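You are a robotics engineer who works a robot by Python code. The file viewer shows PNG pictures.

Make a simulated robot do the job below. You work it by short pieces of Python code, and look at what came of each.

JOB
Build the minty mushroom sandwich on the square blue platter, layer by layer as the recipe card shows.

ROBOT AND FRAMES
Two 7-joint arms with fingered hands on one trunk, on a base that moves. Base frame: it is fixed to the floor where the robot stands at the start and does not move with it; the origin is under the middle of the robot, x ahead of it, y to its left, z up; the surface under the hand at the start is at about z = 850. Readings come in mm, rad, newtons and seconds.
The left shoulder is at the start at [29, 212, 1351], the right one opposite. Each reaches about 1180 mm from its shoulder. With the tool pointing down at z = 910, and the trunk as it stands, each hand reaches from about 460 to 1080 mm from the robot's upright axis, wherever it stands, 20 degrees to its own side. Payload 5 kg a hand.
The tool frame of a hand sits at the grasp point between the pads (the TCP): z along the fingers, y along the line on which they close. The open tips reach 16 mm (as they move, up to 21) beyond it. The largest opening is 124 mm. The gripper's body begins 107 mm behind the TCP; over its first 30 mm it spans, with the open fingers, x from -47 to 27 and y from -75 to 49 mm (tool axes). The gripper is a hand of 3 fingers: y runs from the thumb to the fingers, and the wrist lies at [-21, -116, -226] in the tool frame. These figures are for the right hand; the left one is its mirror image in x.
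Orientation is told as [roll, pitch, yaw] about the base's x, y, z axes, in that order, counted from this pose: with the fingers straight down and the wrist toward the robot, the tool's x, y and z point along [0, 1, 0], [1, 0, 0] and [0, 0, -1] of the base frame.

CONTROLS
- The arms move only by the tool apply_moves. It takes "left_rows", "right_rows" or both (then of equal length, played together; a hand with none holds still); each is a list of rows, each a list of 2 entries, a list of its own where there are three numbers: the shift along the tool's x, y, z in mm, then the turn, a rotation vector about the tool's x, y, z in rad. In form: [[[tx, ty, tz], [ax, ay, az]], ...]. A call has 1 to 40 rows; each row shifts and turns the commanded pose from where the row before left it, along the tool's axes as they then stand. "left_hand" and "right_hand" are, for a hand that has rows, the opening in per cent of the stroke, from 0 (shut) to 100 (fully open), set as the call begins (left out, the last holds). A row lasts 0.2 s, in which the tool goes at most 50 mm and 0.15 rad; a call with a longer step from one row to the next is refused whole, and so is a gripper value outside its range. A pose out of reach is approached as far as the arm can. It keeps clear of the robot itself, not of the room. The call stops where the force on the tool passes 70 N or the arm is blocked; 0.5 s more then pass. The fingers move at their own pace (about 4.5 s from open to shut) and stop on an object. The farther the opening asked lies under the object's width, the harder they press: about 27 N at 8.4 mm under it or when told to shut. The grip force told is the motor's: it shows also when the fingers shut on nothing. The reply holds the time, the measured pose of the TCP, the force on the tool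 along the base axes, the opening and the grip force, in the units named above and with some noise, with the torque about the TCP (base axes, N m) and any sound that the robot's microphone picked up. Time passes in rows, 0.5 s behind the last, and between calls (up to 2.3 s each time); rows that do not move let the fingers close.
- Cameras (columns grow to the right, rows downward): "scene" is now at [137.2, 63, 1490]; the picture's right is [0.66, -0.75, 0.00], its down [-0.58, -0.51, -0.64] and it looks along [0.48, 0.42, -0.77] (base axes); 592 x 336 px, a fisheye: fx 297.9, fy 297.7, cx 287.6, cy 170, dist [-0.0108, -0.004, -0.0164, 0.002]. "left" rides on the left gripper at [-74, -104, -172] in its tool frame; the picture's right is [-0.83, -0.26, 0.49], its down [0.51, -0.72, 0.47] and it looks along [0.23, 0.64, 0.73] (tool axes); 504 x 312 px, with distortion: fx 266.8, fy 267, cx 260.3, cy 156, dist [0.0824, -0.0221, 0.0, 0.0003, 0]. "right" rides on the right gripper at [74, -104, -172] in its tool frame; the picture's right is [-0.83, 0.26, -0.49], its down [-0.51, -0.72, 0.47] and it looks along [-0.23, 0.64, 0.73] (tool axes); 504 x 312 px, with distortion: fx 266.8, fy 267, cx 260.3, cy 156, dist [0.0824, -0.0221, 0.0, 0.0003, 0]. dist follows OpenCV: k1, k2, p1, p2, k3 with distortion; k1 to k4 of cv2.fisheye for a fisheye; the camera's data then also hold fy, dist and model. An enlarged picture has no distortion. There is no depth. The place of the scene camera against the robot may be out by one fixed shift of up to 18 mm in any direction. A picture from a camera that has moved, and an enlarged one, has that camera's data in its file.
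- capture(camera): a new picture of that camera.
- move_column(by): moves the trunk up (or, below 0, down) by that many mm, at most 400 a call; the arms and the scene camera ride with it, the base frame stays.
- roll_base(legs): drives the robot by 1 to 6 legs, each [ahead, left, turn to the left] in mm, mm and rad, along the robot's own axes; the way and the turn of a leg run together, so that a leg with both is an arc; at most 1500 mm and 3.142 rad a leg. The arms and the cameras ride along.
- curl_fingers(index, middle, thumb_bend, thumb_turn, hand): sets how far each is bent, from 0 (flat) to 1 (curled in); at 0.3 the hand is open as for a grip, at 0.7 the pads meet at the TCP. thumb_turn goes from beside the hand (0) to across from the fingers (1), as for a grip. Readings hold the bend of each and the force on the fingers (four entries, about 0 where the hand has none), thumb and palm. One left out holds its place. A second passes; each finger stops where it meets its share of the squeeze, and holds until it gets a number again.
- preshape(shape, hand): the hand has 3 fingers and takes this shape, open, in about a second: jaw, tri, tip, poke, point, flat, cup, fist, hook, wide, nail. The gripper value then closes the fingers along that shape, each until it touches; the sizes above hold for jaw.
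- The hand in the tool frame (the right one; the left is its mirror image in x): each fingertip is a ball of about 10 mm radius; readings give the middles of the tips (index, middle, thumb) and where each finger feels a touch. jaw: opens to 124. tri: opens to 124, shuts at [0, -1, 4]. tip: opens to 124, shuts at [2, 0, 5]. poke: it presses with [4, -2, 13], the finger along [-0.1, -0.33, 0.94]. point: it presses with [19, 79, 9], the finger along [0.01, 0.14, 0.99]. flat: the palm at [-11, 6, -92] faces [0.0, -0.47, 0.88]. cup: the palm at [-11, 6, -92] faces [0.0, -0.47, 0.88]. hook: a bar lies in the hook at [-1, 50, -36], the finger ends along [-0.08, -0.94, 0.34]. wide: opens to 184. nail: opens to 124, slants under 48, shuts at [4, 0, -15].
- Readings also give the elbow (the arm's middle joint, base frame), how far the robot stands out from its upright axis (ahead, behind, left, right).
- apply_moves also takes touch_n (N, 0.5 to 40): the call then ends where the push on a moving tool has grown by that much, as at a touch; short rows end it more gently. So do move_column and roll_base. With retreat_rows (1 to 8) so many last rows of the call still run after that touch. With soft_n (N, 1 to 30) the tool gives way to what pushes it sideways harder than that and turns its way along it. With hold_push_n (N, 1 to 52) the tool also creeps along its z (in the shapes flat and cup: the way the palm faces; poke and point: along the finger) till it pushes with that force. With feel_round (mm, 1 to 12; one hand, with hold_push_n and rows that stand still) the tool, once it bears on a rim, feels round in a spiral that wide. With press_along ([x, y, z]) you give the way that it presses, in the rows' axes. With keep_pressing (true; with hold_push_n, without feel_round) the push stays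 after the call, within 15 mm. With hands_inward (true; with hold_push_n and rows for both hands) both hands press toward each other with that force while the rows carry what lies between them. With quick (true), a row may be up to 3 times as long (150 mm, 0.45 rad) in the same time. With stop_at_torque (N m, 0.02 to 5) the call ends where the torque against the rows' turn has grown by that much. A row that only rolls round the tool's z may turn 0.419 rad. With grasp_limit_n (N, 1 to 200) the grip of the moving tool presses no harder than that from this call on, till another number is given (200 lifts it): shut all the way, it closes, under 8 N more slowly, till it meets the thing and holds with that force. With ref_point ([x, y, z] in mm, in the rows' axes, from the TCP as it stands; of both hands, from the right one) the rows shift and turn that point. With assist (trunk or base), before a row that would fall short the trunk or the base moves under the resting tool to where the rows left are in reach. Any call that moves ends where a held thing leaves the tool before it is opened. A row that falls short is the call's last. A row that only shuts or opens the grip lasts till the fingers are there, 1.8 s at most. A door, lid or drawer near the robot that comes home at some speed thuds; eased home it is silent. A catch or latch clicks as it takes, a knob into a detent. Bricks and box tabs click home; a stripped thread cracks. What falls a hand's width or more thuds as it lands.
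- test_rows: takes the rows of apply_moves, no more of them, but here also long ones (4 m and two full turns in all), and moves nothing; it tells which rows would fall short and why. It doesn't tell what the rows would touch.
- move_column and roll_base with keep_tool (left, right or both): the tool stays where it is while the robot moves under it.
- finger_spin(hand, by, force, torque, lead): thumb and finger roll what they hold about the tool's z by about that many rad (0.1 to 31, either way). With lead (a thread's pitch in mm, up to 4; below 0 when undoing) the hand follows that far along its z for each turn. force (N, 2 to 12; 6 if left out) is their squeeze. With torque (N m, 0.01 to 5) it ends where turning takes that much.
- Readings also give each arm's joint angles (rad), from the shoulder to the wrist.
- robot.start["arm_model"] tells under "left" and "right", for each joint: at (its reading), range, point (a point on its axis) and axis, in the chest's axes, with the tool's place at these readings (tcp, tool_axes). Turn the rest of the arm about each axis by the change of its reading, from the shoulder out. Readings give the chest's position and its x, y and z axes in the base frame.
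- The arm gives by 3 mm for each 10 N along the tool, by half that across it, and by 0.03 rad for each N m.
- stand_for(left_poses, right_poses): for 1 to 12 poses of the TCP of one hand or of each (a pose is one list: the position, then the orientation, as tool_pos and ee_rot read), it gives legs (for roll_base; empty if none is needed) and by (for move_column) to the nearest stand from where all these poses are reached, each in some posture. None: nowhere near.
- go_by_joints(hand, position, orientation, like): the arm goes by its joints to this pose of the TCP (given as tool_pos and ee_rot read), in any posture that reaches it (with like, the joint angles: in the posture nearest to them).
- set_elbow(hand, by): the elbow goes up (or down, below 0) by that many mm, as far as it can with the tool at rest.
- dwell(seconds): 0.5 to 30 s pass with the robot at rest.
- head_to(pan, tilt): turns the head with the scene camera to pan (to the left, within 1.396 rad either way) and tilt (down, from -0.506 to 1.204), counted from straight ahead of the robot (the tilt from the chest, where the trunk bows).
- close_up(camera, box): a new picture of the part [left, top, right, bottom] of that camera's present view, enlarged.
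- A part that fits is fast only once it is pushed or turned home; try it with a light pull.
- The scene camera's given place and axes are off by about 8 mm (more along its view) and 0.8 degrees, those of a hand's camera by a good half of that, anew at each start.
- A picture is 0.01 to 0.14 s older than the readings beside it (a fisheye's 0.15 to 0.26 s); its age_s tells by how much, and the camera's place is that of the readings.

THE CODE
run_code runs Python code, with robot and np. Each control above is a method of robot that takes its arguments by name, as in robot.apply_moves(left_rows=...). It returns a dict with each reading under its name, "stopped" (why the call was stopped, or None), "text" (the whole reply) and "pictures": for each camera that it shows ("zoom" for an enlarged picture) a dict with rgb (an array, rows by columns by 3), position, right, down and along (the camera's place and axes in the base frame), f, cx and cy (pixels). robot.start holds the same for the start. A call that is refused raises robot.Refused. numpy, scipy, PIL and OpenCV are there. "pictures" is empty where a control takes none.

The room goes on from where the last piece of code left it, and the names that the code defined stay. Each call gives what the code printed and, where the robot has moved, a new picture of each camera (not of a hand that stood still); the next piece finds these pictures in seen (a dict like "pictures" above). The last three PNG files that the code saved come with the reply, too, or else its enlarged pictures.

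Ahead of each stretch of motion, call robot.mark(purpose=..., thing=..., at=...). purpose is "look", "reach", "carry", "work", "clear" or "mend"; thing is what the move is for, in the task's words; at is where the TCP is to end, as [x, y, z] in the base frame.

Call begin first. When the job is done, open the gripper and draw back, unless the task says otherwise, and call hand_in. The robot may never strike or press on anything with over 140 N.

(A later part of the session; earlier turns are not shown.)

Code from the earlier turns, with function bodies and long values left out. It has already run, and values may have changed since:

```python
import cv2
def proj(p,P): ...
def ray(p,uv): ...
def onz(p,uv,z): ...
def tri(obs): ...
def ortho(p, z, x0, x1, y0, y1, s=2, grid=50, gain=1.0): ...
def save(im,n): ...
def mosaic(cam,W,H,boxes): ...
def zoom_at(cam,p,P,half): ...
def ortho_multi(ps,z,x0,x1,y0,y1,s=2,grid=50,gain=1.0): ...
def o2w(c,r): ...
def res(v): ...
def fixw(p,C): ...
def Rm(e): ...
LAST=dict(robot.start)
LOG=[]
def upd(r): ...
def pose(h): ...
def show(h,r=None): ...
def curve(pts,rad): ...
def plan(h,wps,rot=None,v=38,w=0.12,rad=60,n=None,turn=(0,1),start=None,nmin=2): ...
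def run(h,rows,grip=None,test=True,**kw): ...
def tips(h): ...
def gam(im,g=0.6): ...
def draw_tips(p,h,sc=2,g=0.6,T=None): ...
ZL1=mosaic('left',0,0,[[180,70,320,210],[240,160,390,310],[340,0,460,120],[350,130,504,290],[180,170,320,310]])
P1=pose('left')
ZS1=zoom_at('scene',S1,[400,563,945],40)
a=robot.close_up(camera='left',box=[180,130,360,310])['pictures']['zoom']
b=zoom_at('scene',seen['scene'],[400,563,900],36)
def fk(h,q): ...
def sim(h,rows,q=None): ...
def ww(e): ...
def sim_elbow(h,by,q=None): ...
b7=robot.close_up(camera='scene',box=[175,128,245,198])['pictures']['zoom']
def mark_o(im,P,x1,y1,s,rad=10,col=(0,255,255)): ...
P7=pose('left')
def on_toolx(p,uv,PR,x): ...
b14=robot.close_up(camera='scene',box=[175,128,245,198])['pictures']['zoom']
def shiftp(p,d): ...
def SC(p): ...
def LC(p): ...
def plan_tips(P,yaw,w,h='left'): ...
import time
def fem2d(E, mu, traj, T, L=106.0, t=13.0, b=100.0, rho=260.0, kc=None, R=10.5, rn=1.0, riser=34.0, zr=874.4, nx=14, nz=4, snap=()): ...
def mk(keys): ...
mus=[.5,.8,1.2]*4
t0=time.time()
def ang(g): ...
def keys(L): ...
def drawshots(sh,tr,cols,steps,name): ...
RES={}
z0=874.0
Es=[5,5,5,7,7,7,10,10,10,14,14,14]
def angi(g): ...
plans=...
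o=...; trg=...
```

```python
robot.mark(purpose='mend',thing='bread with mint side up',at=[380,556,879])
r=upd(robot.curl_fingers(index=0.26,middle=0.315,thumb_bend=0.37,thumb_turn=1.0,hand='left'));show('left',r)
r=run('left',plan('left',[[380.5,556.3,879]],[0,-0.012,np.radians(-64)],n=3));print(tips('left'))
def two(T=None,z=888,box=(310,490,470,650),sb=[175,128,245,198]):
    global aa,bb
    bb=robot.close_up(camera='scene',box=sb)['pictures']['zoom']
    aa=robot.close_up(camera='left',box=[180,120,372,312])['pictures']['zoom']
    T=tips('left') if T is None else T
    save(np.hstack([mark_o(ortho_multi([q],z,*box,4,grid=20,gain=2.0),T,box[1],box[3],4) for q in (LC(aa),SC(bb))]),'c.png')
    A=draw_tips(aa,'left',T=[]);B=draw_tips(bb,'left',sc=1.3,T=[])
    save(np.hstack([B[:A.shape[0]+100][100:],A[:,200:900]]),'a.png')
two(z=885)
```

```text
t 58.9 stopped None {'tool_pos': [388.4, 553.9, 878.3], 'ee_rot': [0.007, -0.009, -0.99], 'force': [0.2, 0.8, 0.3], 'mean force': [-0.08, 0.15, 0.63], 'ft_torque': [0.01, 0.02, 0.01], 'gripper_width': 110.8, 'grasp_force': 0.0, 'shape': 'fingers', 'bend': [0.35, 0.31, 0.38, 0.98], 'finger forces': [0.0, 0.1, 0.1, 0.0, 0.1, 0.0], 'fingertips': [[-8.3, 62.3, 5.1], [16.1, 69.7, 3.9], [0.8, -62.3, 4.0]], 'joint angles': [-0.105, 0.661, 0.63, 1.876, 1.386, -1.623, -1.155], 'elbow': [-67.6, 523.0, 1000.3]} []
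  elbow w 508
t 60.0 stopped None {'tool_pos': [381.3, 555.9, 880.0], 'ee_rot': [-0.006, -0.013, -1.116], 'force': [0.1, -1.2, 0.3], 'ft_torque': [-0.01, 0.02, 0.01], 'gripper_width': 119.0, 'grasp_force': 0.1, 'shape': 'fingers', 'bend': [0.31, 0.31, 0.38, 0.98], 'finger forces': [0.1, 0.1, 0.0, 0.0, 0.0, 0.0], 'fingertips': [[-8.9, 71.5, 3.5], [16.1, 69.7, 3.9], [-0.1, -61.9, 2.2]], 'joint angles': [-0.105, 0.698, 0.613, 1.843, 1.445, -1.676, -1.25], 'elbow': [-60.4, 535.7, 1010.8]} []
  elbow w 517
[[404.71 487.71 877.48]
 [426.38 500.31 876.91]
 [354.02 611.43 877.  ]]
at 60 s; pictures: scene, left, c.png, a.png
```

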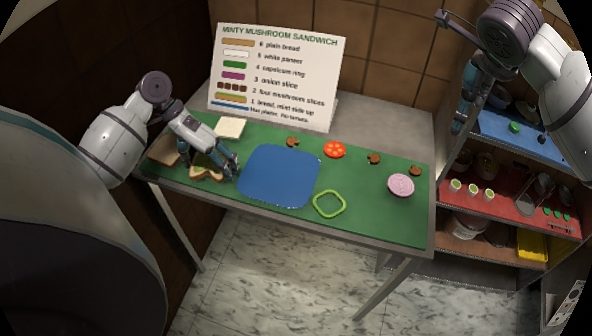

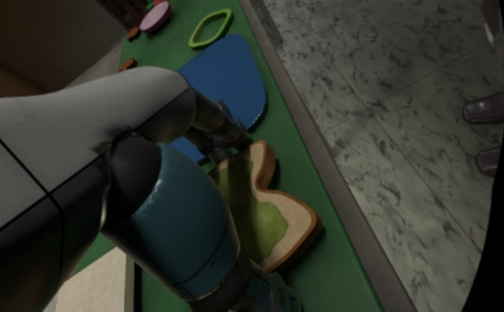

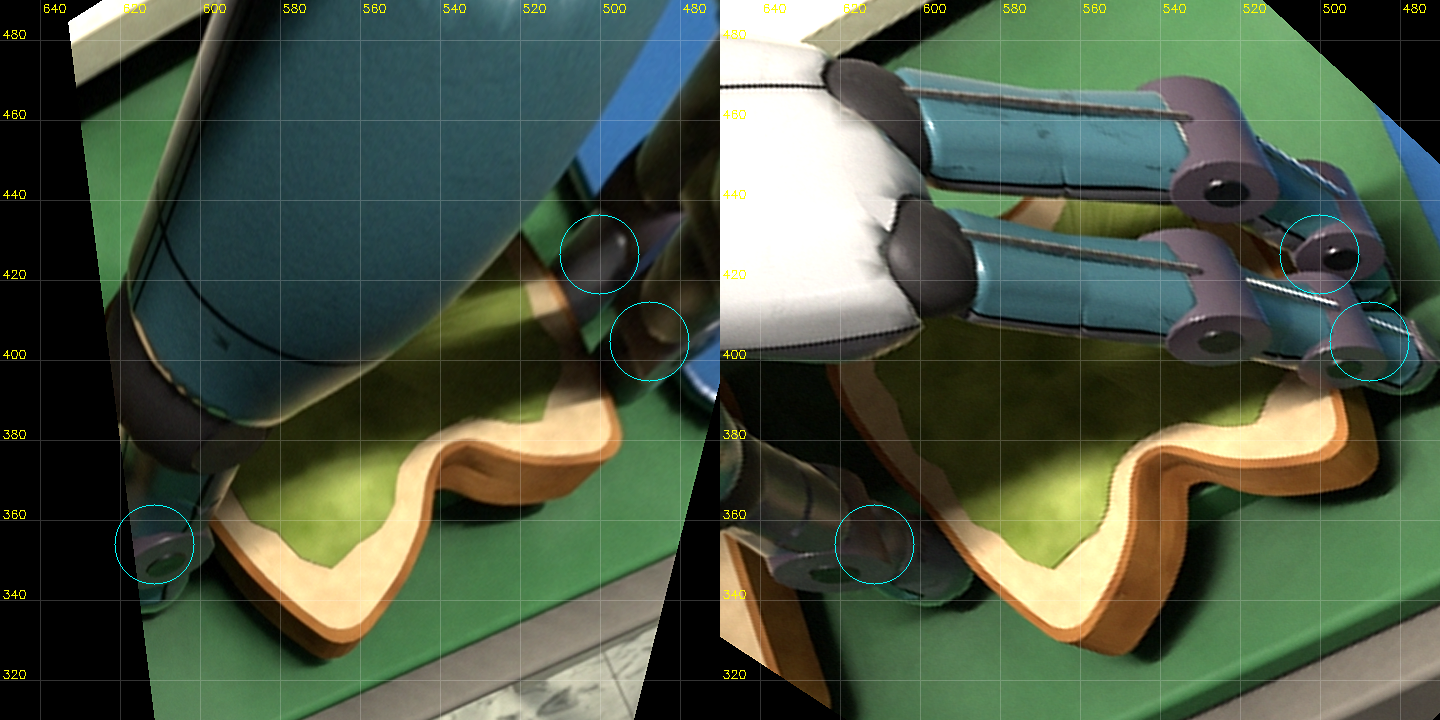

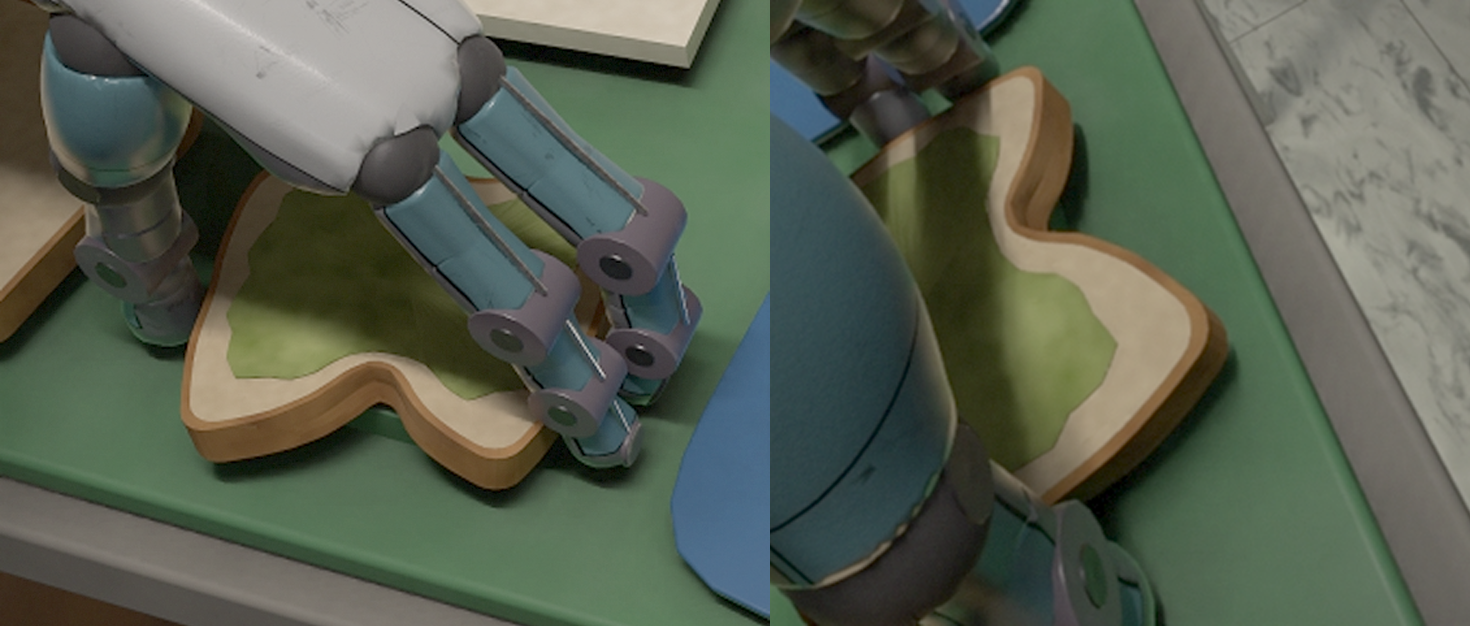

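```python
r=run('left',[[[0,0,1.6],[0,0,0]]],test=False);print(tips('left'))
r=upd(robot.curl_fingers(middle=0.43,thumb_bend=0.435,hand='left'));show('left',r);print(tips('left'))
two(z=885)
```

```text
t 60.7 stopped None {'tool_pos': [380.4, 557.6, 877.8], 'ee_rot': [-0.006, -0.013, -1.112], 'force': [-0.5, -0.2, -1.4], 'ft_torque': [0.0, 0.0, 0.01], 'gripper_width': 119.9, 'grasp_force': 0.0, 'shape': 'fingers', 'bend': [0.31, 0.31, 0.39, 0.98], 'finger forces': [0.0, 0.1, 0.1, 0.0, 0.0, 0.0], 'fingertips': [[-8.9, 71.5, 3.5], [16.1, 69.7, 3.9], [-0.1, -61.9, 2.2]], 'joint angles': [-0.106, 0.698, 0.614, 1.841, 1.443, -1.674, -1.253], 'elbow': [-63.9, 536.8, 1009.7]} []
  elbow w 519
[[404.08 489.51 875.28]
 [425.7  502.19 874.71]
 [352.9  613.02 874.8 ]]
t 62.0 stopped None {'tool_pos': [380.4, 557.5, 877.7], 'ee_rot': [-0.006, -0.013, -1.112], 'force': [0.5, -0.2, -0.4], 'mean force': [0.05, -0.29, -0.13], 'ft_torque': [0.02, -0.01, 0.0], 'gripper_width': 113.4, 'grasp_force': 0.0, 'shape': 'fingers', 'bend': [0.28, 0.42, 0.43, 0.99], 'finger forces': [0.0, 0.0, 0.1, 0.1, 0.0, 0.0], 'fingertips': [[-8.8, 73.9, 3.1], [16.4, 52.6, 4.4], [0.1, -53.7, 3.8]], 'joint angles': [-0.106, 0.698, 0.614, 1.841, 1.443, -1.674, -1.253], 'elbow': [-63.9, 536.8, 1009.7]} []
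  elbow w 519
[[405.24 487.31 875.61]
 [418.4  517.54 873.89]
 [356.71 605.63 873.2 ]]
at 62 s; pictures: scene, left, c.png, a.png
```

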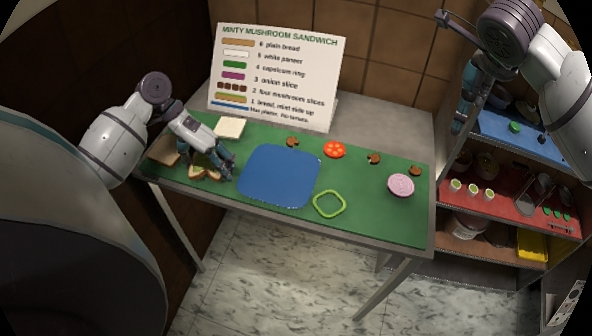

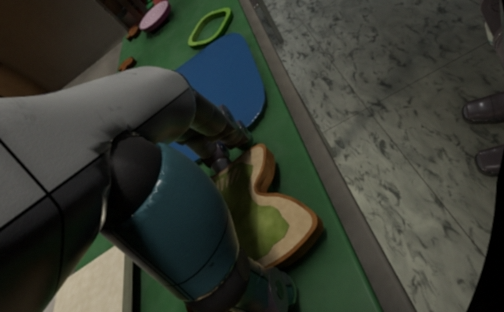

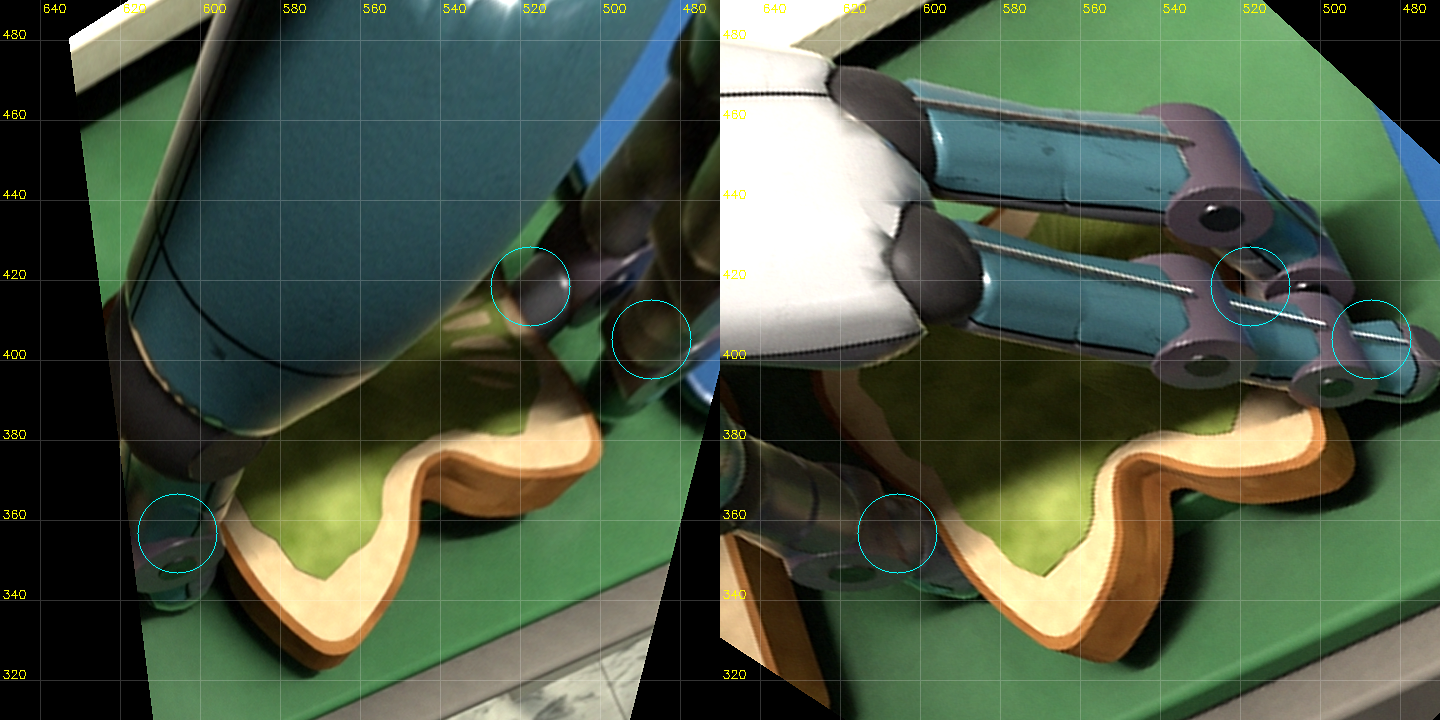

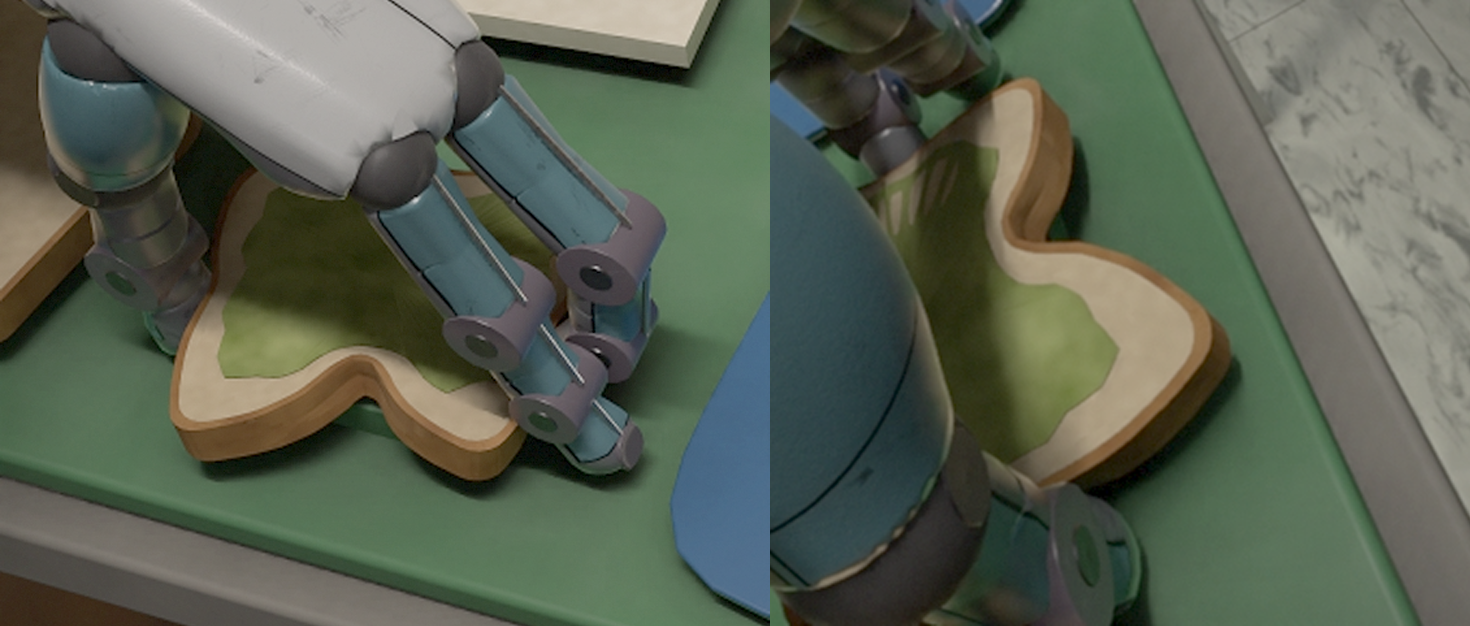

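```python
r=run('left',[[[0,0,-d],[0,0,0]] for d in (3,4.5,4.5,2.5)],test=False);print(tips('left'))
two(z=885);import shutil;shutil.copy('a.png','b.png')
r=upd(robot.curl_fingers(middle=0.505,thumb_bend=0.51,hand='left'));show('left',r);print(tips('left'))
two(z=890)
```

```text
t 63.2 stopped None {'tool_pos': [380.1, 556.7, 892.4], 'ee_rot': [-0.006, -0.013, -1.112], 'force': [0.1, 1.3, -1.2], 'ft_torque': [0.0, 0.0, -0.02], 'gripper_width': 116.6, 'grasp_force': 0.1, 'shape': 'fingers', 'bend': [0.27, 0.42, 0.43, 0.99], 'finger forces': [0.1, 0.0, 0.1, 0.0, 0.1, 0.1], 'fingertips': [[-8.9, 78.0, 1.0], [16.4, 52.6, 4.4], [0.1, -53.7, 3.8]], 'joint angles': [-0.106, 0.709, 0.627, 1.857, 1.457, -1.688, -1.232], 'elbow': [-58.9, 539.3, 1012.7]} []
  elbow w 519
[[406.66 482.82 892.47]
 [418.1  516.74 888.59]
 [356.41 604.83 887.9 ]]
t 64.4 stopped None {'tool_pos': [380.1, 556.7, 892.5], 'ee_rot': [-0.006, -0.013, -1.112], 'force': [0.0, -0.1, 0.1], 'mean force': [-0.11, -0.07, 0.37], 'ft_torque': [-0.01, 0.0, 0.0], 'gripper_width': 103.4, 'grasp_force': 0.0, 'shape': 'fingers', 'bend': [0.27, 0.49, 0.47, 1.0], 'finger forces': [0.0, 0.0, 0.0, 0.0, 0.0, 0.1], 'fingertips': [[-9.2, 77.5, 2.0], [15.7, 42.3, 4.8], [0.3, -41.3, 4.4]], 'joint angles': [-0.106, 0.709, 0.627, 1.859, 1.457, -1.688, -1.232], 'elbow': [-58.9, 539.3, 1012.7]} []
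  elbow w 519
[[406.17 483.12 891.56]
 [412.91 525.66 888.16]
 [362.08 593.8  887.56]]
at 64 s; pictures: scene, left, b.png, c.png, a.png
```

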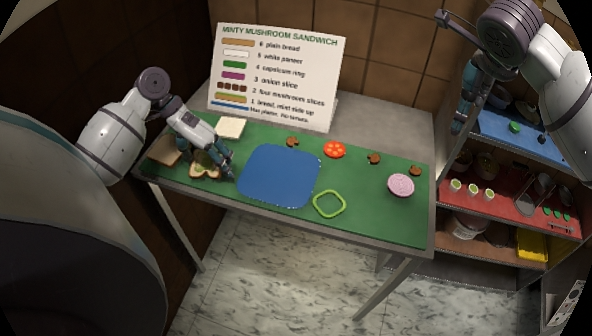

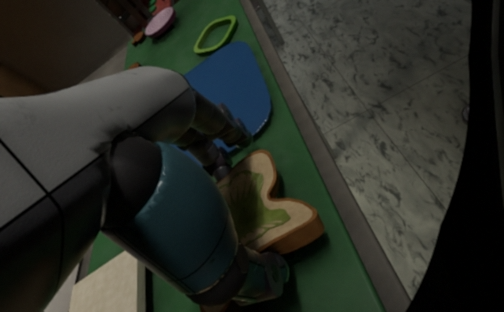

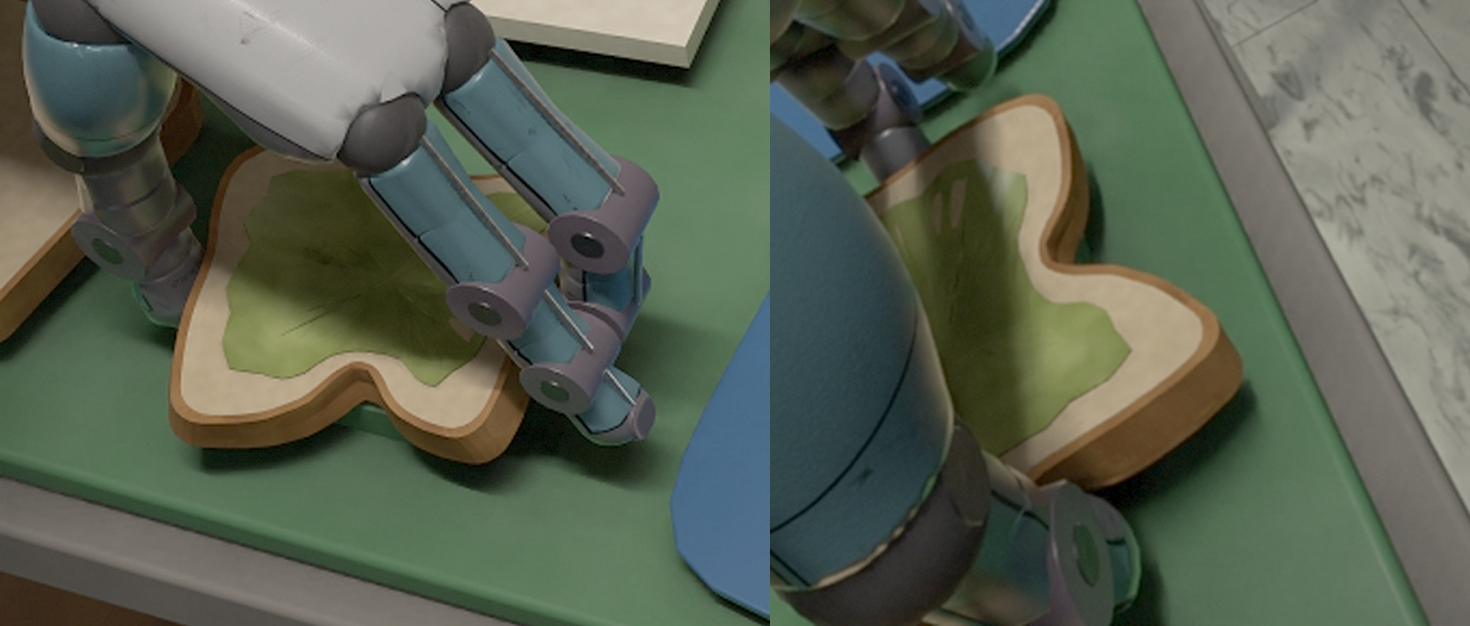

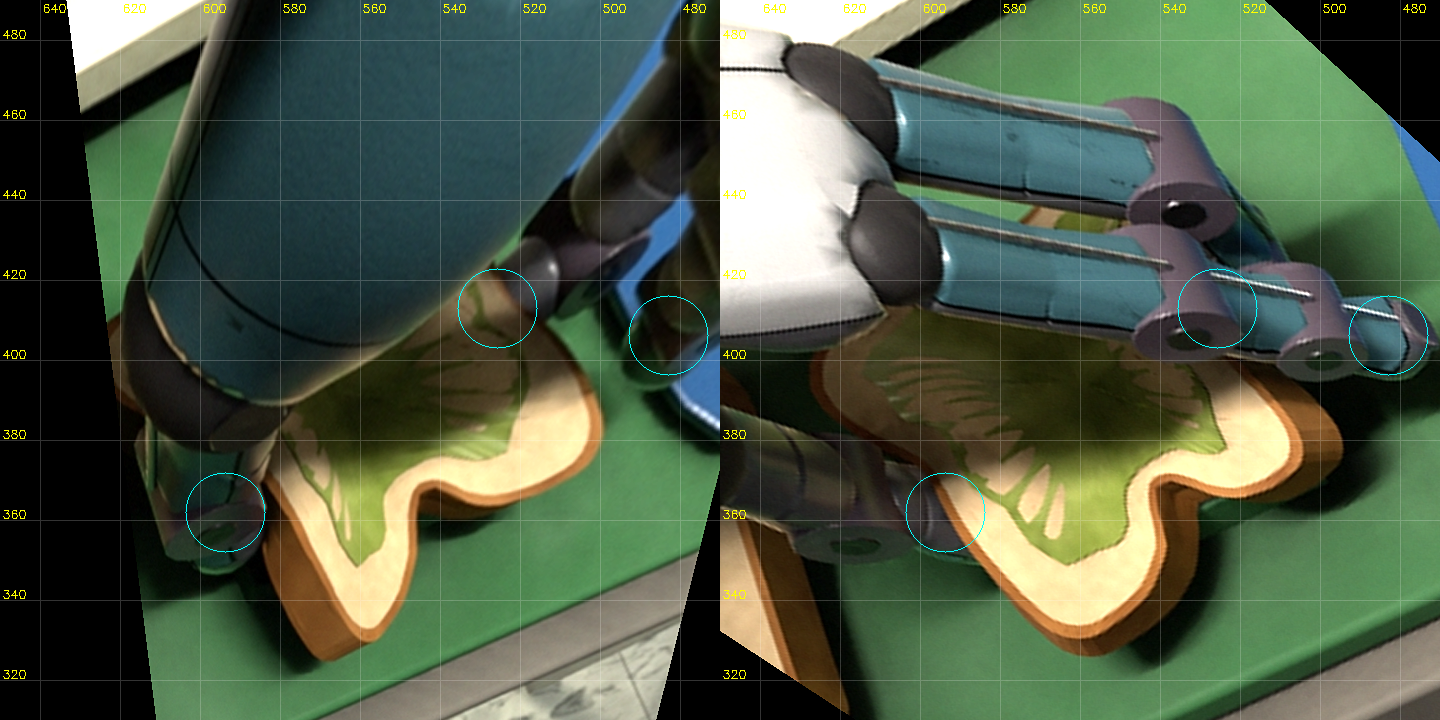

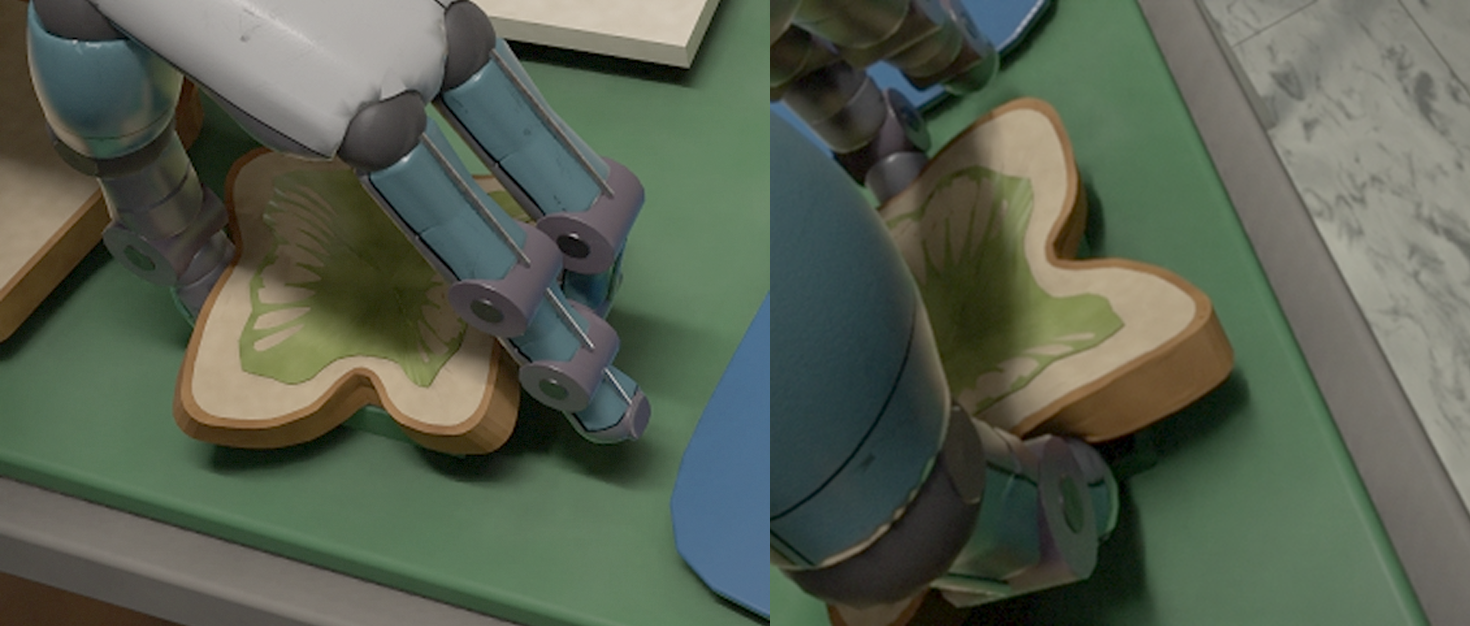

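```python
robot.mark(purpose='carry',thing='bread with mint side up',at=[495,402,900])
r=run('left',[[[0,0,-d],[0,0,0]] for d in (4,8,8,7,5,3)],test=False);print(tips('left'))
two(z=905,sb=[175,122,245,192])
```

```text
t 67.1 stopped stopped in row 6 (left hand): the arm was blocked; the commanded pose is now the measured one {'tool_pos': [381.5, 553.9, 925.7], 'ee_rot': [-0.006, -0.013, -1.112], 'force': [0.3, -0.3, 0.1], 'ft_torque': [0.02, 0.02, -0.01], 'gripper_width': 104.5, 'grasp_force': 0.0, 'shape': 'fingers', 'bend': [0.26, 0.5, 0.47, 1.0], 'finger forces': [0.0, 0.0, 0.0, 0.1, 0.0, 0.0], 'fingertips': [[-9.1, 78.6, 0.8], [15.8, 40.7, 5.1], [0.3, -41.3, 4.4]], 'joint angles': [-0.086, 0.719, 0.66, 1.894, 1.478, -1.738, -1.18], 'elbow': [-50.8, 545.3, 1013.7]} []
  elbow w 522
[[408.15 479.39 925.98]
 [413.69 524.34 921.03]
 [363.48 591.   920.76]]
at 67 s; hardest press of base, trunk or arm so far: 58 N; pictures: scene, left, c.png, a.png
```

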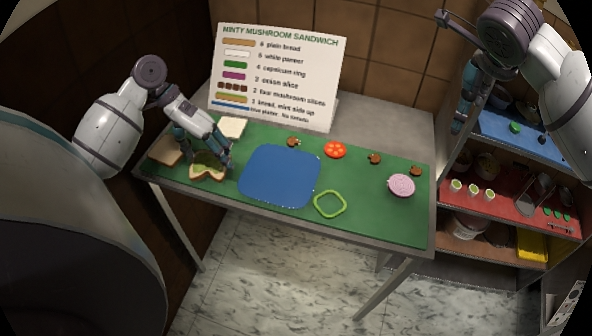

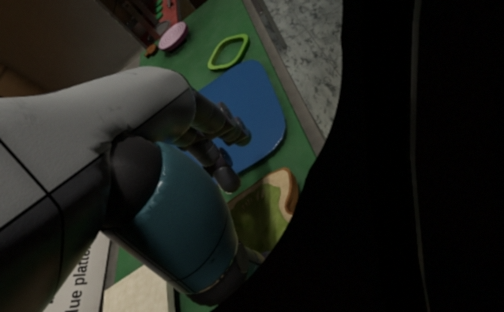

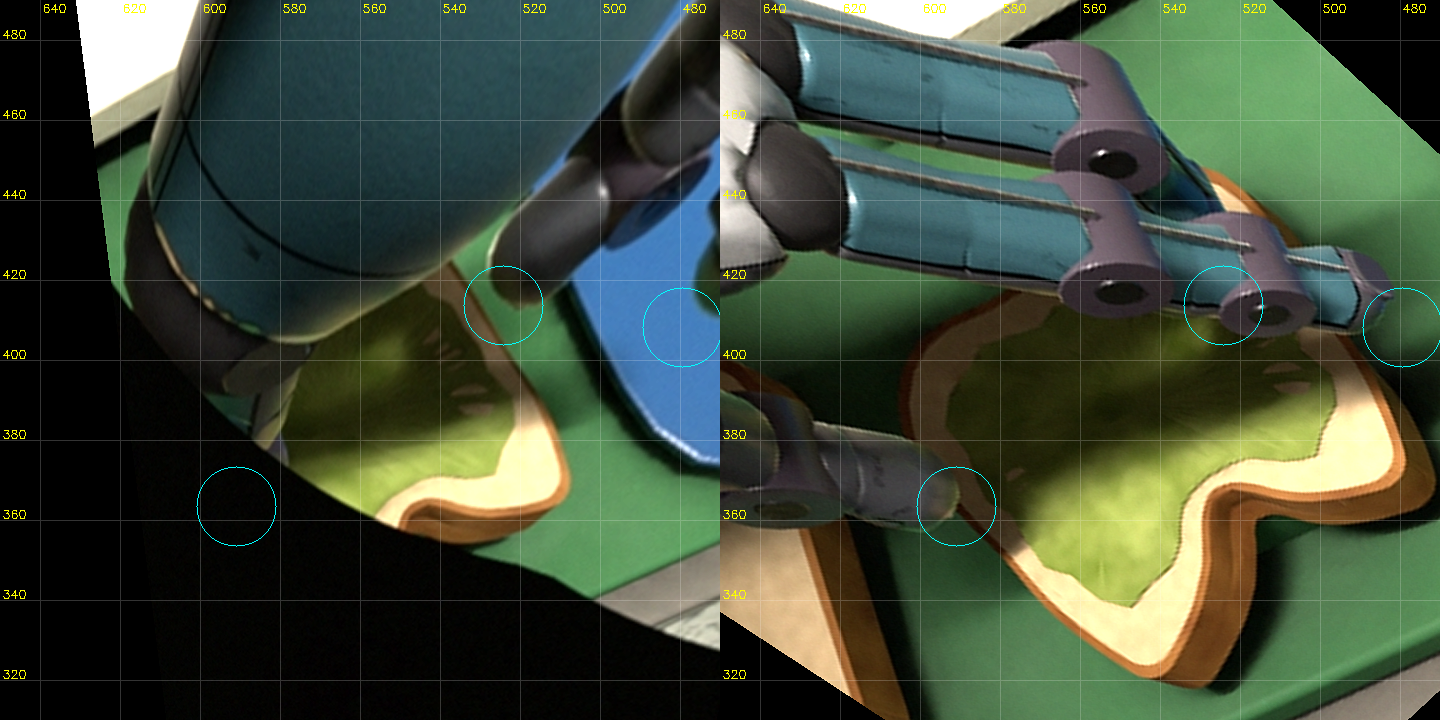

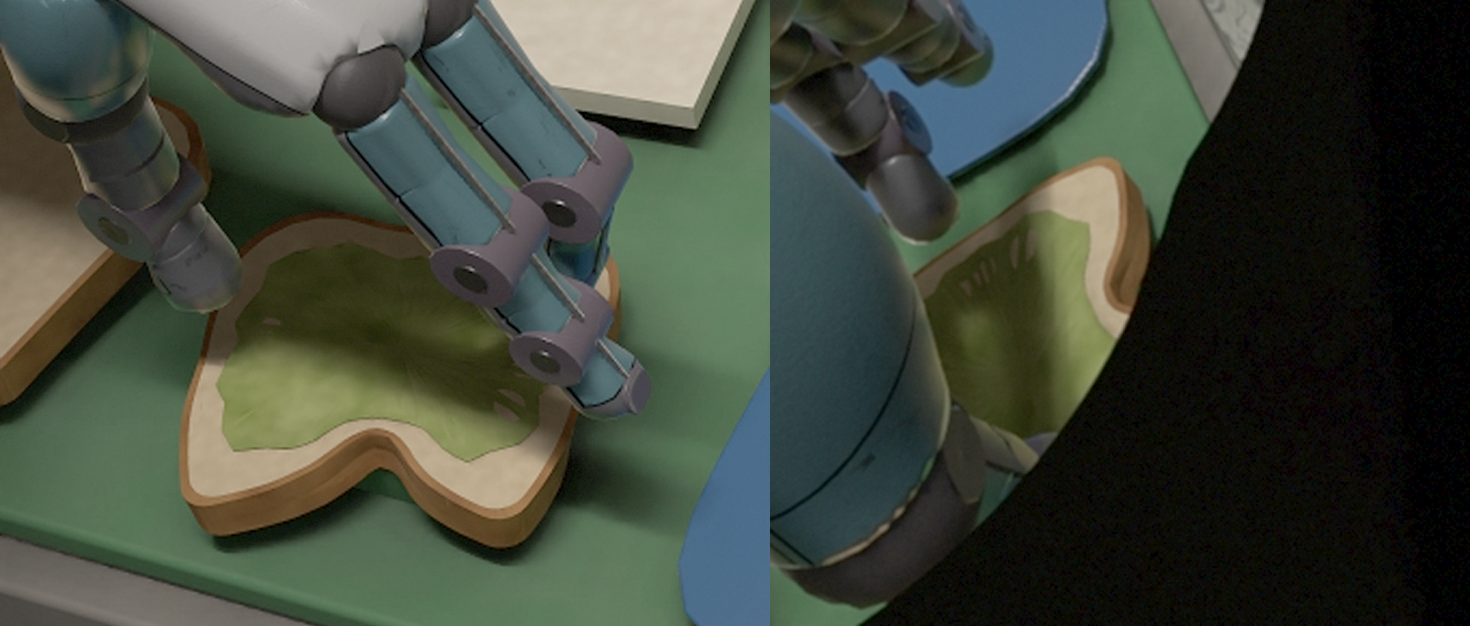

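```python
print(LOG[-1]['text'][-620:])
for L_ in LOG: print(L_['t'],ww(L_['left_elbow']),L_['chest position'],L_['robot x, y, heading'],L_['stands out'])
def totool(p,PR):
    o,R=PR;q=dict(p);q['position']=R.T@(p['position']-o)
    for k in('right','down','along'):q[k]=R.T@p[k]
    return q
def PRof(r,h='left'): return np.array(r[h+'_tool_pos']),Rm(r[h+'_ee_rot'])
PA=PRof(LOG[3]);PN=pose('left')
for n,obs in [('open',[(totool(SC(ZS1),P1),(423/2,765/2)),(totool(SC(b7),P7),(165/2,378/2)),(totool(LC(ZL1[1]),P1),(378/2,580/2))]),
 ('y-61',[(totool(SC(b),PA),(450/2,850/2)),(totool(LC(a),PA),(543/2,577/2)),(totool(SC(b14),PRof(dict(left_tool_pos=[384.2,554.1,878.7],left_ee_rot=[-0.001,-0.013,-1.152]))),(127/1.3,375/1.3))]),
 ('y-41',[(totool(SC(bb),PN),(113/1.3,328/1.3)),(totool(LC(aa),PN),(505/2,502/2))]),
 ('y-27',[(totool(SC(b),PA),(510/2,755/2)),(totool(LC(a),PA),(505/2,430/2))])]:
    X,e=tri(obs);print(n,X,np.round(e,1))
print('shoe-like things on floor at',onz(LC(shiftp(LOGP,[0,0,0])),[[480,103],[490,160]],30) if 'LOGP' in globals() else onz(dict(seen['left'],position=seen['left']['position']-[0,0,47]),[[480,108],[490,160]],30))
z=robot.close_up(camera='scene',box=[150,95,240,185])['pictures']['zoom'];save(draw_tips(z,'left',sc=1.8,g=0.5,T=[]),'a.png')
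z=robot.capture(camera='scene')['pictures']['scene'];save(draw_tips(z,'left',sc=2.4,g=0.45,T=[]),'b.png')
z=robot.close_up(camera='right',box=[200,150,400,312])['pictures']['zoom'];save(draw_tips(z,'right',sc=1.8,g=0.5),'c.png')
```

```text
09, 1.857, 0.855, -1.676, 1.321]
right_elbow: [480.3, -364.5, 1293.4]
left joints allow a turn about the tool's z of: [2.269, -6.109]
the left forearm leant on something, up to 64 N
trunk travel left (down, up): [-535.0, 29.0]
robot x, y, heading: [-2.8, -2.6, 0.002]
stands out: [786.0, 260.0, 752.0, 445.0]
chest position: [8.8, -0.9, 1357.3]
chest axes: [[0.9729, 0.0002, -0.2314], [0.0, 1.0, 0.0008], [0.2314, -0.0007, 0.9729]]
head pan, tilt: [0.726, 0.88]
hardest press of base, trunk or arm so far: 58 N
stops so far: 1
stopped in row 6 (left hand): the arm was blocked; the commanded pose is now the measured one
1.9 421 [8.6, -0.8, 1356.2] [-2.8, -2.6, 0.002] [785.0, 260.0, 633.0, 444.0]
3.8 405 [8.5, -0.8, 1356.2] [-2.8, -2.6, 0.002] [785.0, 260.0, 630.0, 444.0]
8.5 405 [8.4, -1.0, 1356.2] [-2.8, -2.6, 0.002] [785.0, 260.0, 623.0, 444.0]
9.6 406 [8.5, -0.9, 1356.2] [-2.8, -2.6, 0.002] [785.0, 260.0, 629.0, 444.0]
22.9 406 [8.6, -0.8, 1356.2] [-2.8, -2.6, 0.002] [785.0, 260.0, 626.0, 444.0]
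24.3 411 [8.6, -0.9, 1356.2] [-2.8, -2.6, 0.002] [785.0, 260.0, 619.0, 444.0]
28.7 521 [9.6, -0.3, 1356.2] [-2.8, -2.6, 0.002] [785.0, 260.0, 753.0, 444.0]
33.8 513 [9.7, -0.1, 1356.2] [-2.8, -2.6, 0.002] [785.0, 260.0, 751.0, 444.0]
36.9 513 [9.7, -0.1, 1356.3] [-2.8, -2.6, 0.002] [785.0, 260.0, 751.0, 444.0]
38.4 523 [9.6, -0.2, 1356.3] [-2.8, -2.6, 0.002] [785.0, 260.0, 754.0, 444.0]
40.4 518 [9.7, -0.1, 1356.3] [-2.8, -2.6, 0.002] [785.0, 260.0, 748.0, 444.0]
43.9 517 [9.7, -0.1, 1356.3] [-2.8, -2.6, 0.002] [785.0, 260.0, 751.0, 444.0]
49.3 522 [9.7, -0.1, 1356.3] [-2.8, -2.6, 0.002] [785.0, 260.0, 753.0, 444.0]
50.8 521 [9.7, -0.1, 1356.2] [-2.8, -2.6, 0.002] [785.0, 260.0, 751.0, 444.0]
52.9 524 [9.7, -0.1, 1356.3] [-2.8, -2.6, 0.002] [785.0, 260.0, 753.0, 444.0]
54.8 510 [9.5, -0.1, 1356.5] [-2.8, -2.6, 0.002] [785.0, 260.0, 739.0, 444.0]
56.5 510 [9.2, 0.2, 1356.5] [-2.8, -2.5, 0.002] [785.0, 260.0, 739.0, 444.0]
57.6 507 [9.5, -0.0, 1356.5] [-2.8, -2.6, 0.002] [785.0, 260.0, 740.0, 444.0]
60.0 517 [9.7, -0.0, 1356.5] [-2.8, -2.6, 0.002] [785.0, 260.0, 752.0, 444.0]
60.7 519 [9.5, -0.1, 1356.5] [-2.8, -2.6, 0.002] [785.0, 260.0, 753.0, 444.0]
63.2 519 [9.5, -0.1, 1356.5] [-2.8, -2.6, 0.002] [785.0, 260.0, 753.0, 444.0]
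67.1 522 [8.8, -0.9, 1357.3] [-2.8, -2.6, 0.002] [786.0, 260.0, 752.0, 445.0]
open [-14.23 -67.   -20.37] [0.5 0.4 0.7]
y-61 [-12.94 -63.49 -19.4 ] [0.7 0.6 1. ]
y-41 [-11.06 -53.35 -18.  ] [0.7 0.7]
y-27 [-12.51 -40.33 -18.11] [0.3 0.3]
shoe-like things on floor at [[  60.91 -113.     30.  ]
 [  76.43   96.19   30.  ]]
at 67 s; hardest press of base, trunk or arm so far: 58 N; pictures: a.png, b.png, c.png
```

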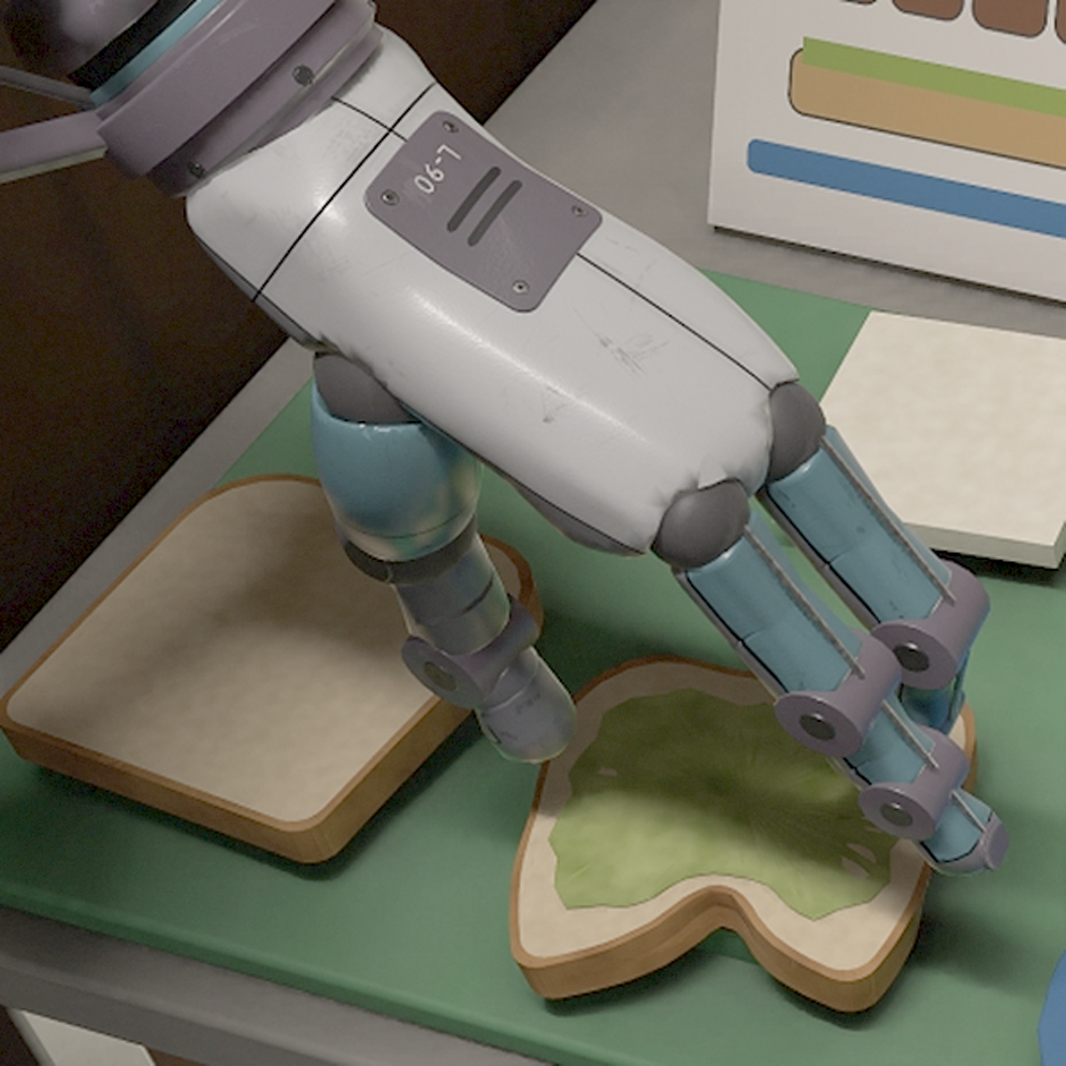

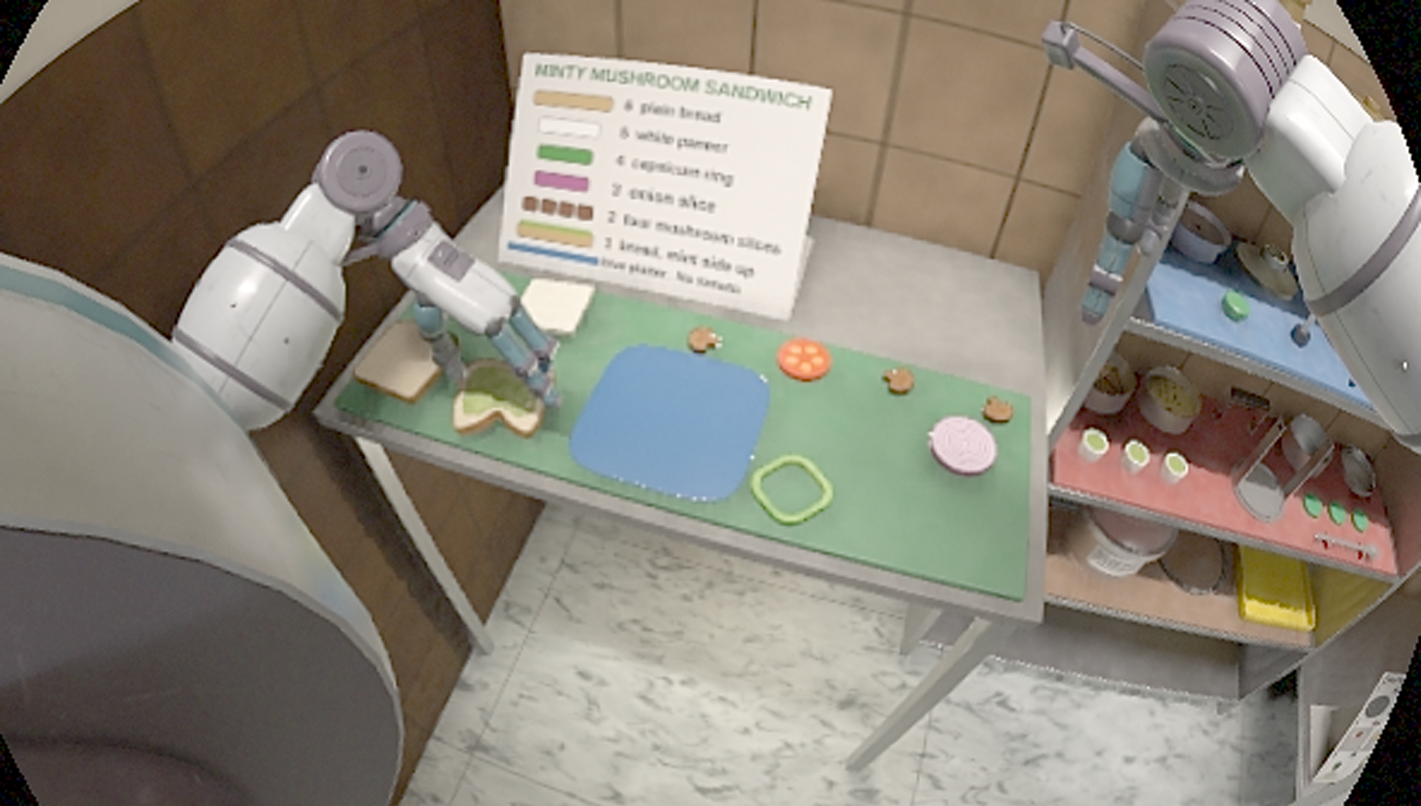

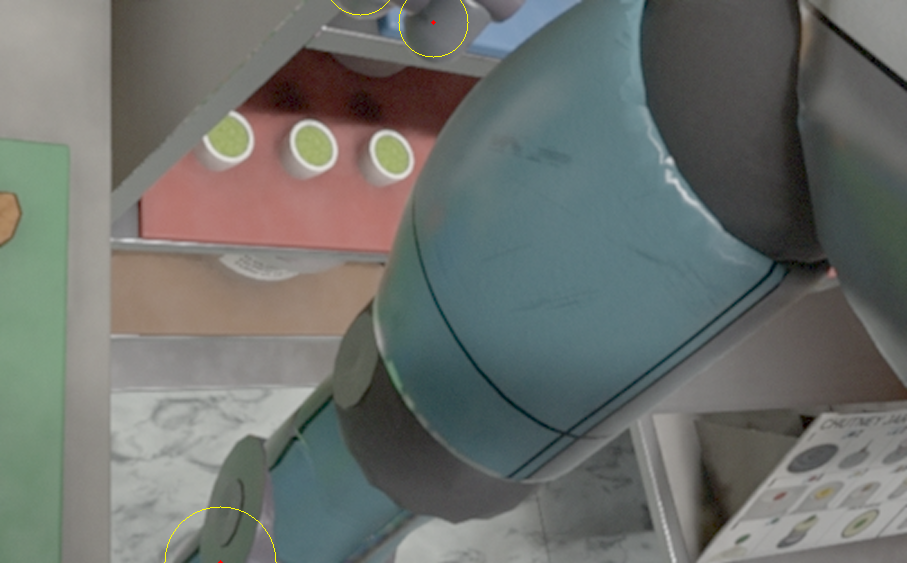

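```python
zs=SC(robot.capture(camera='scene')['pictures']['scene'])
p_,R_,P_,X_=fk('left',LAST['left_joint angles']);W=P_[5];ax=(P_[4]-W);ax/=np.linalg.norm(ax)
print(p_,P_.round(),ax)
for uv in [(330,140),(400,160),(305,190),(352,245),(280,222),(240,228),(210,262),(188,300),(175,335),(345,290),(332,335),(310,378),(288,412),(255,430)]:
    d=ray(zs,np.array(uv)/2.4)[0];n=np.cross(ax,d);n/=np.linalg.norm(n)
    s=np.linalg.lstsq(np.stack([ax,-d,n],1),zs['position']-W,rcond=None)[0];print(uv,'along',round(s[0]),'r',round(s[2]))
for s in(0,100,150,200,250,300):print(s,ww(W+ax*s),(W+ax*s).round())
bq=robot.close_up(camera='scene',box=[175,128,245,198])['pictures']['zoom']
aq=robot.close_up(camera='left',box=[180,120,372,312])['pictures']['zoom']
save(np.hstack([ortho_multi([q],886,310,490,450,630,4,grid=20,gain=2.0) for q in (LC(aq),SC(bq))]),'c.png')
```

```text
[380.81 554.75 926.34] [[  28.  127. 1353.]
 [  28.  211. 1353.]
 [  -6.  305. 1250.]
 [ -53.  543. 1016.]
 [  77.  603. 1044.]
 [ 349.  671. 1150.]
 [ 364.  641. 1107.]] [-0.91 -0.23 -0.36]
(330, 140) along -13 r -43
(400, 160) along -41 r 27
(305, 190) along 40 r -32
(352, 245) along 56 r 38
(280, 222) along 79 r -34
(240, 228) along 106 r -63
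(210, 262) along 147 r -69
(188, 300) along 186 r -67
(175, 335) along 218 r -61
(345, 290) along 95 r 57
(332, 335) along 137 r 70
(310, 378) along 181 r 73
(288, 412) along 219 r 71
(255, 430) along 249 r 52
0 481 [ 349.  671. 1150.]
100 496 [ 258.  648. 1115.]
150 503 [ 213.  637. 1097.]
200 510 [ 168.  625. 1079.]
250 517 [ 122.  614. 1062.]
300 525 [  77.  603. 1044.]
at 67 s; hardest press of base, trunk or arm so far: 58 N; pictures: c.png
```

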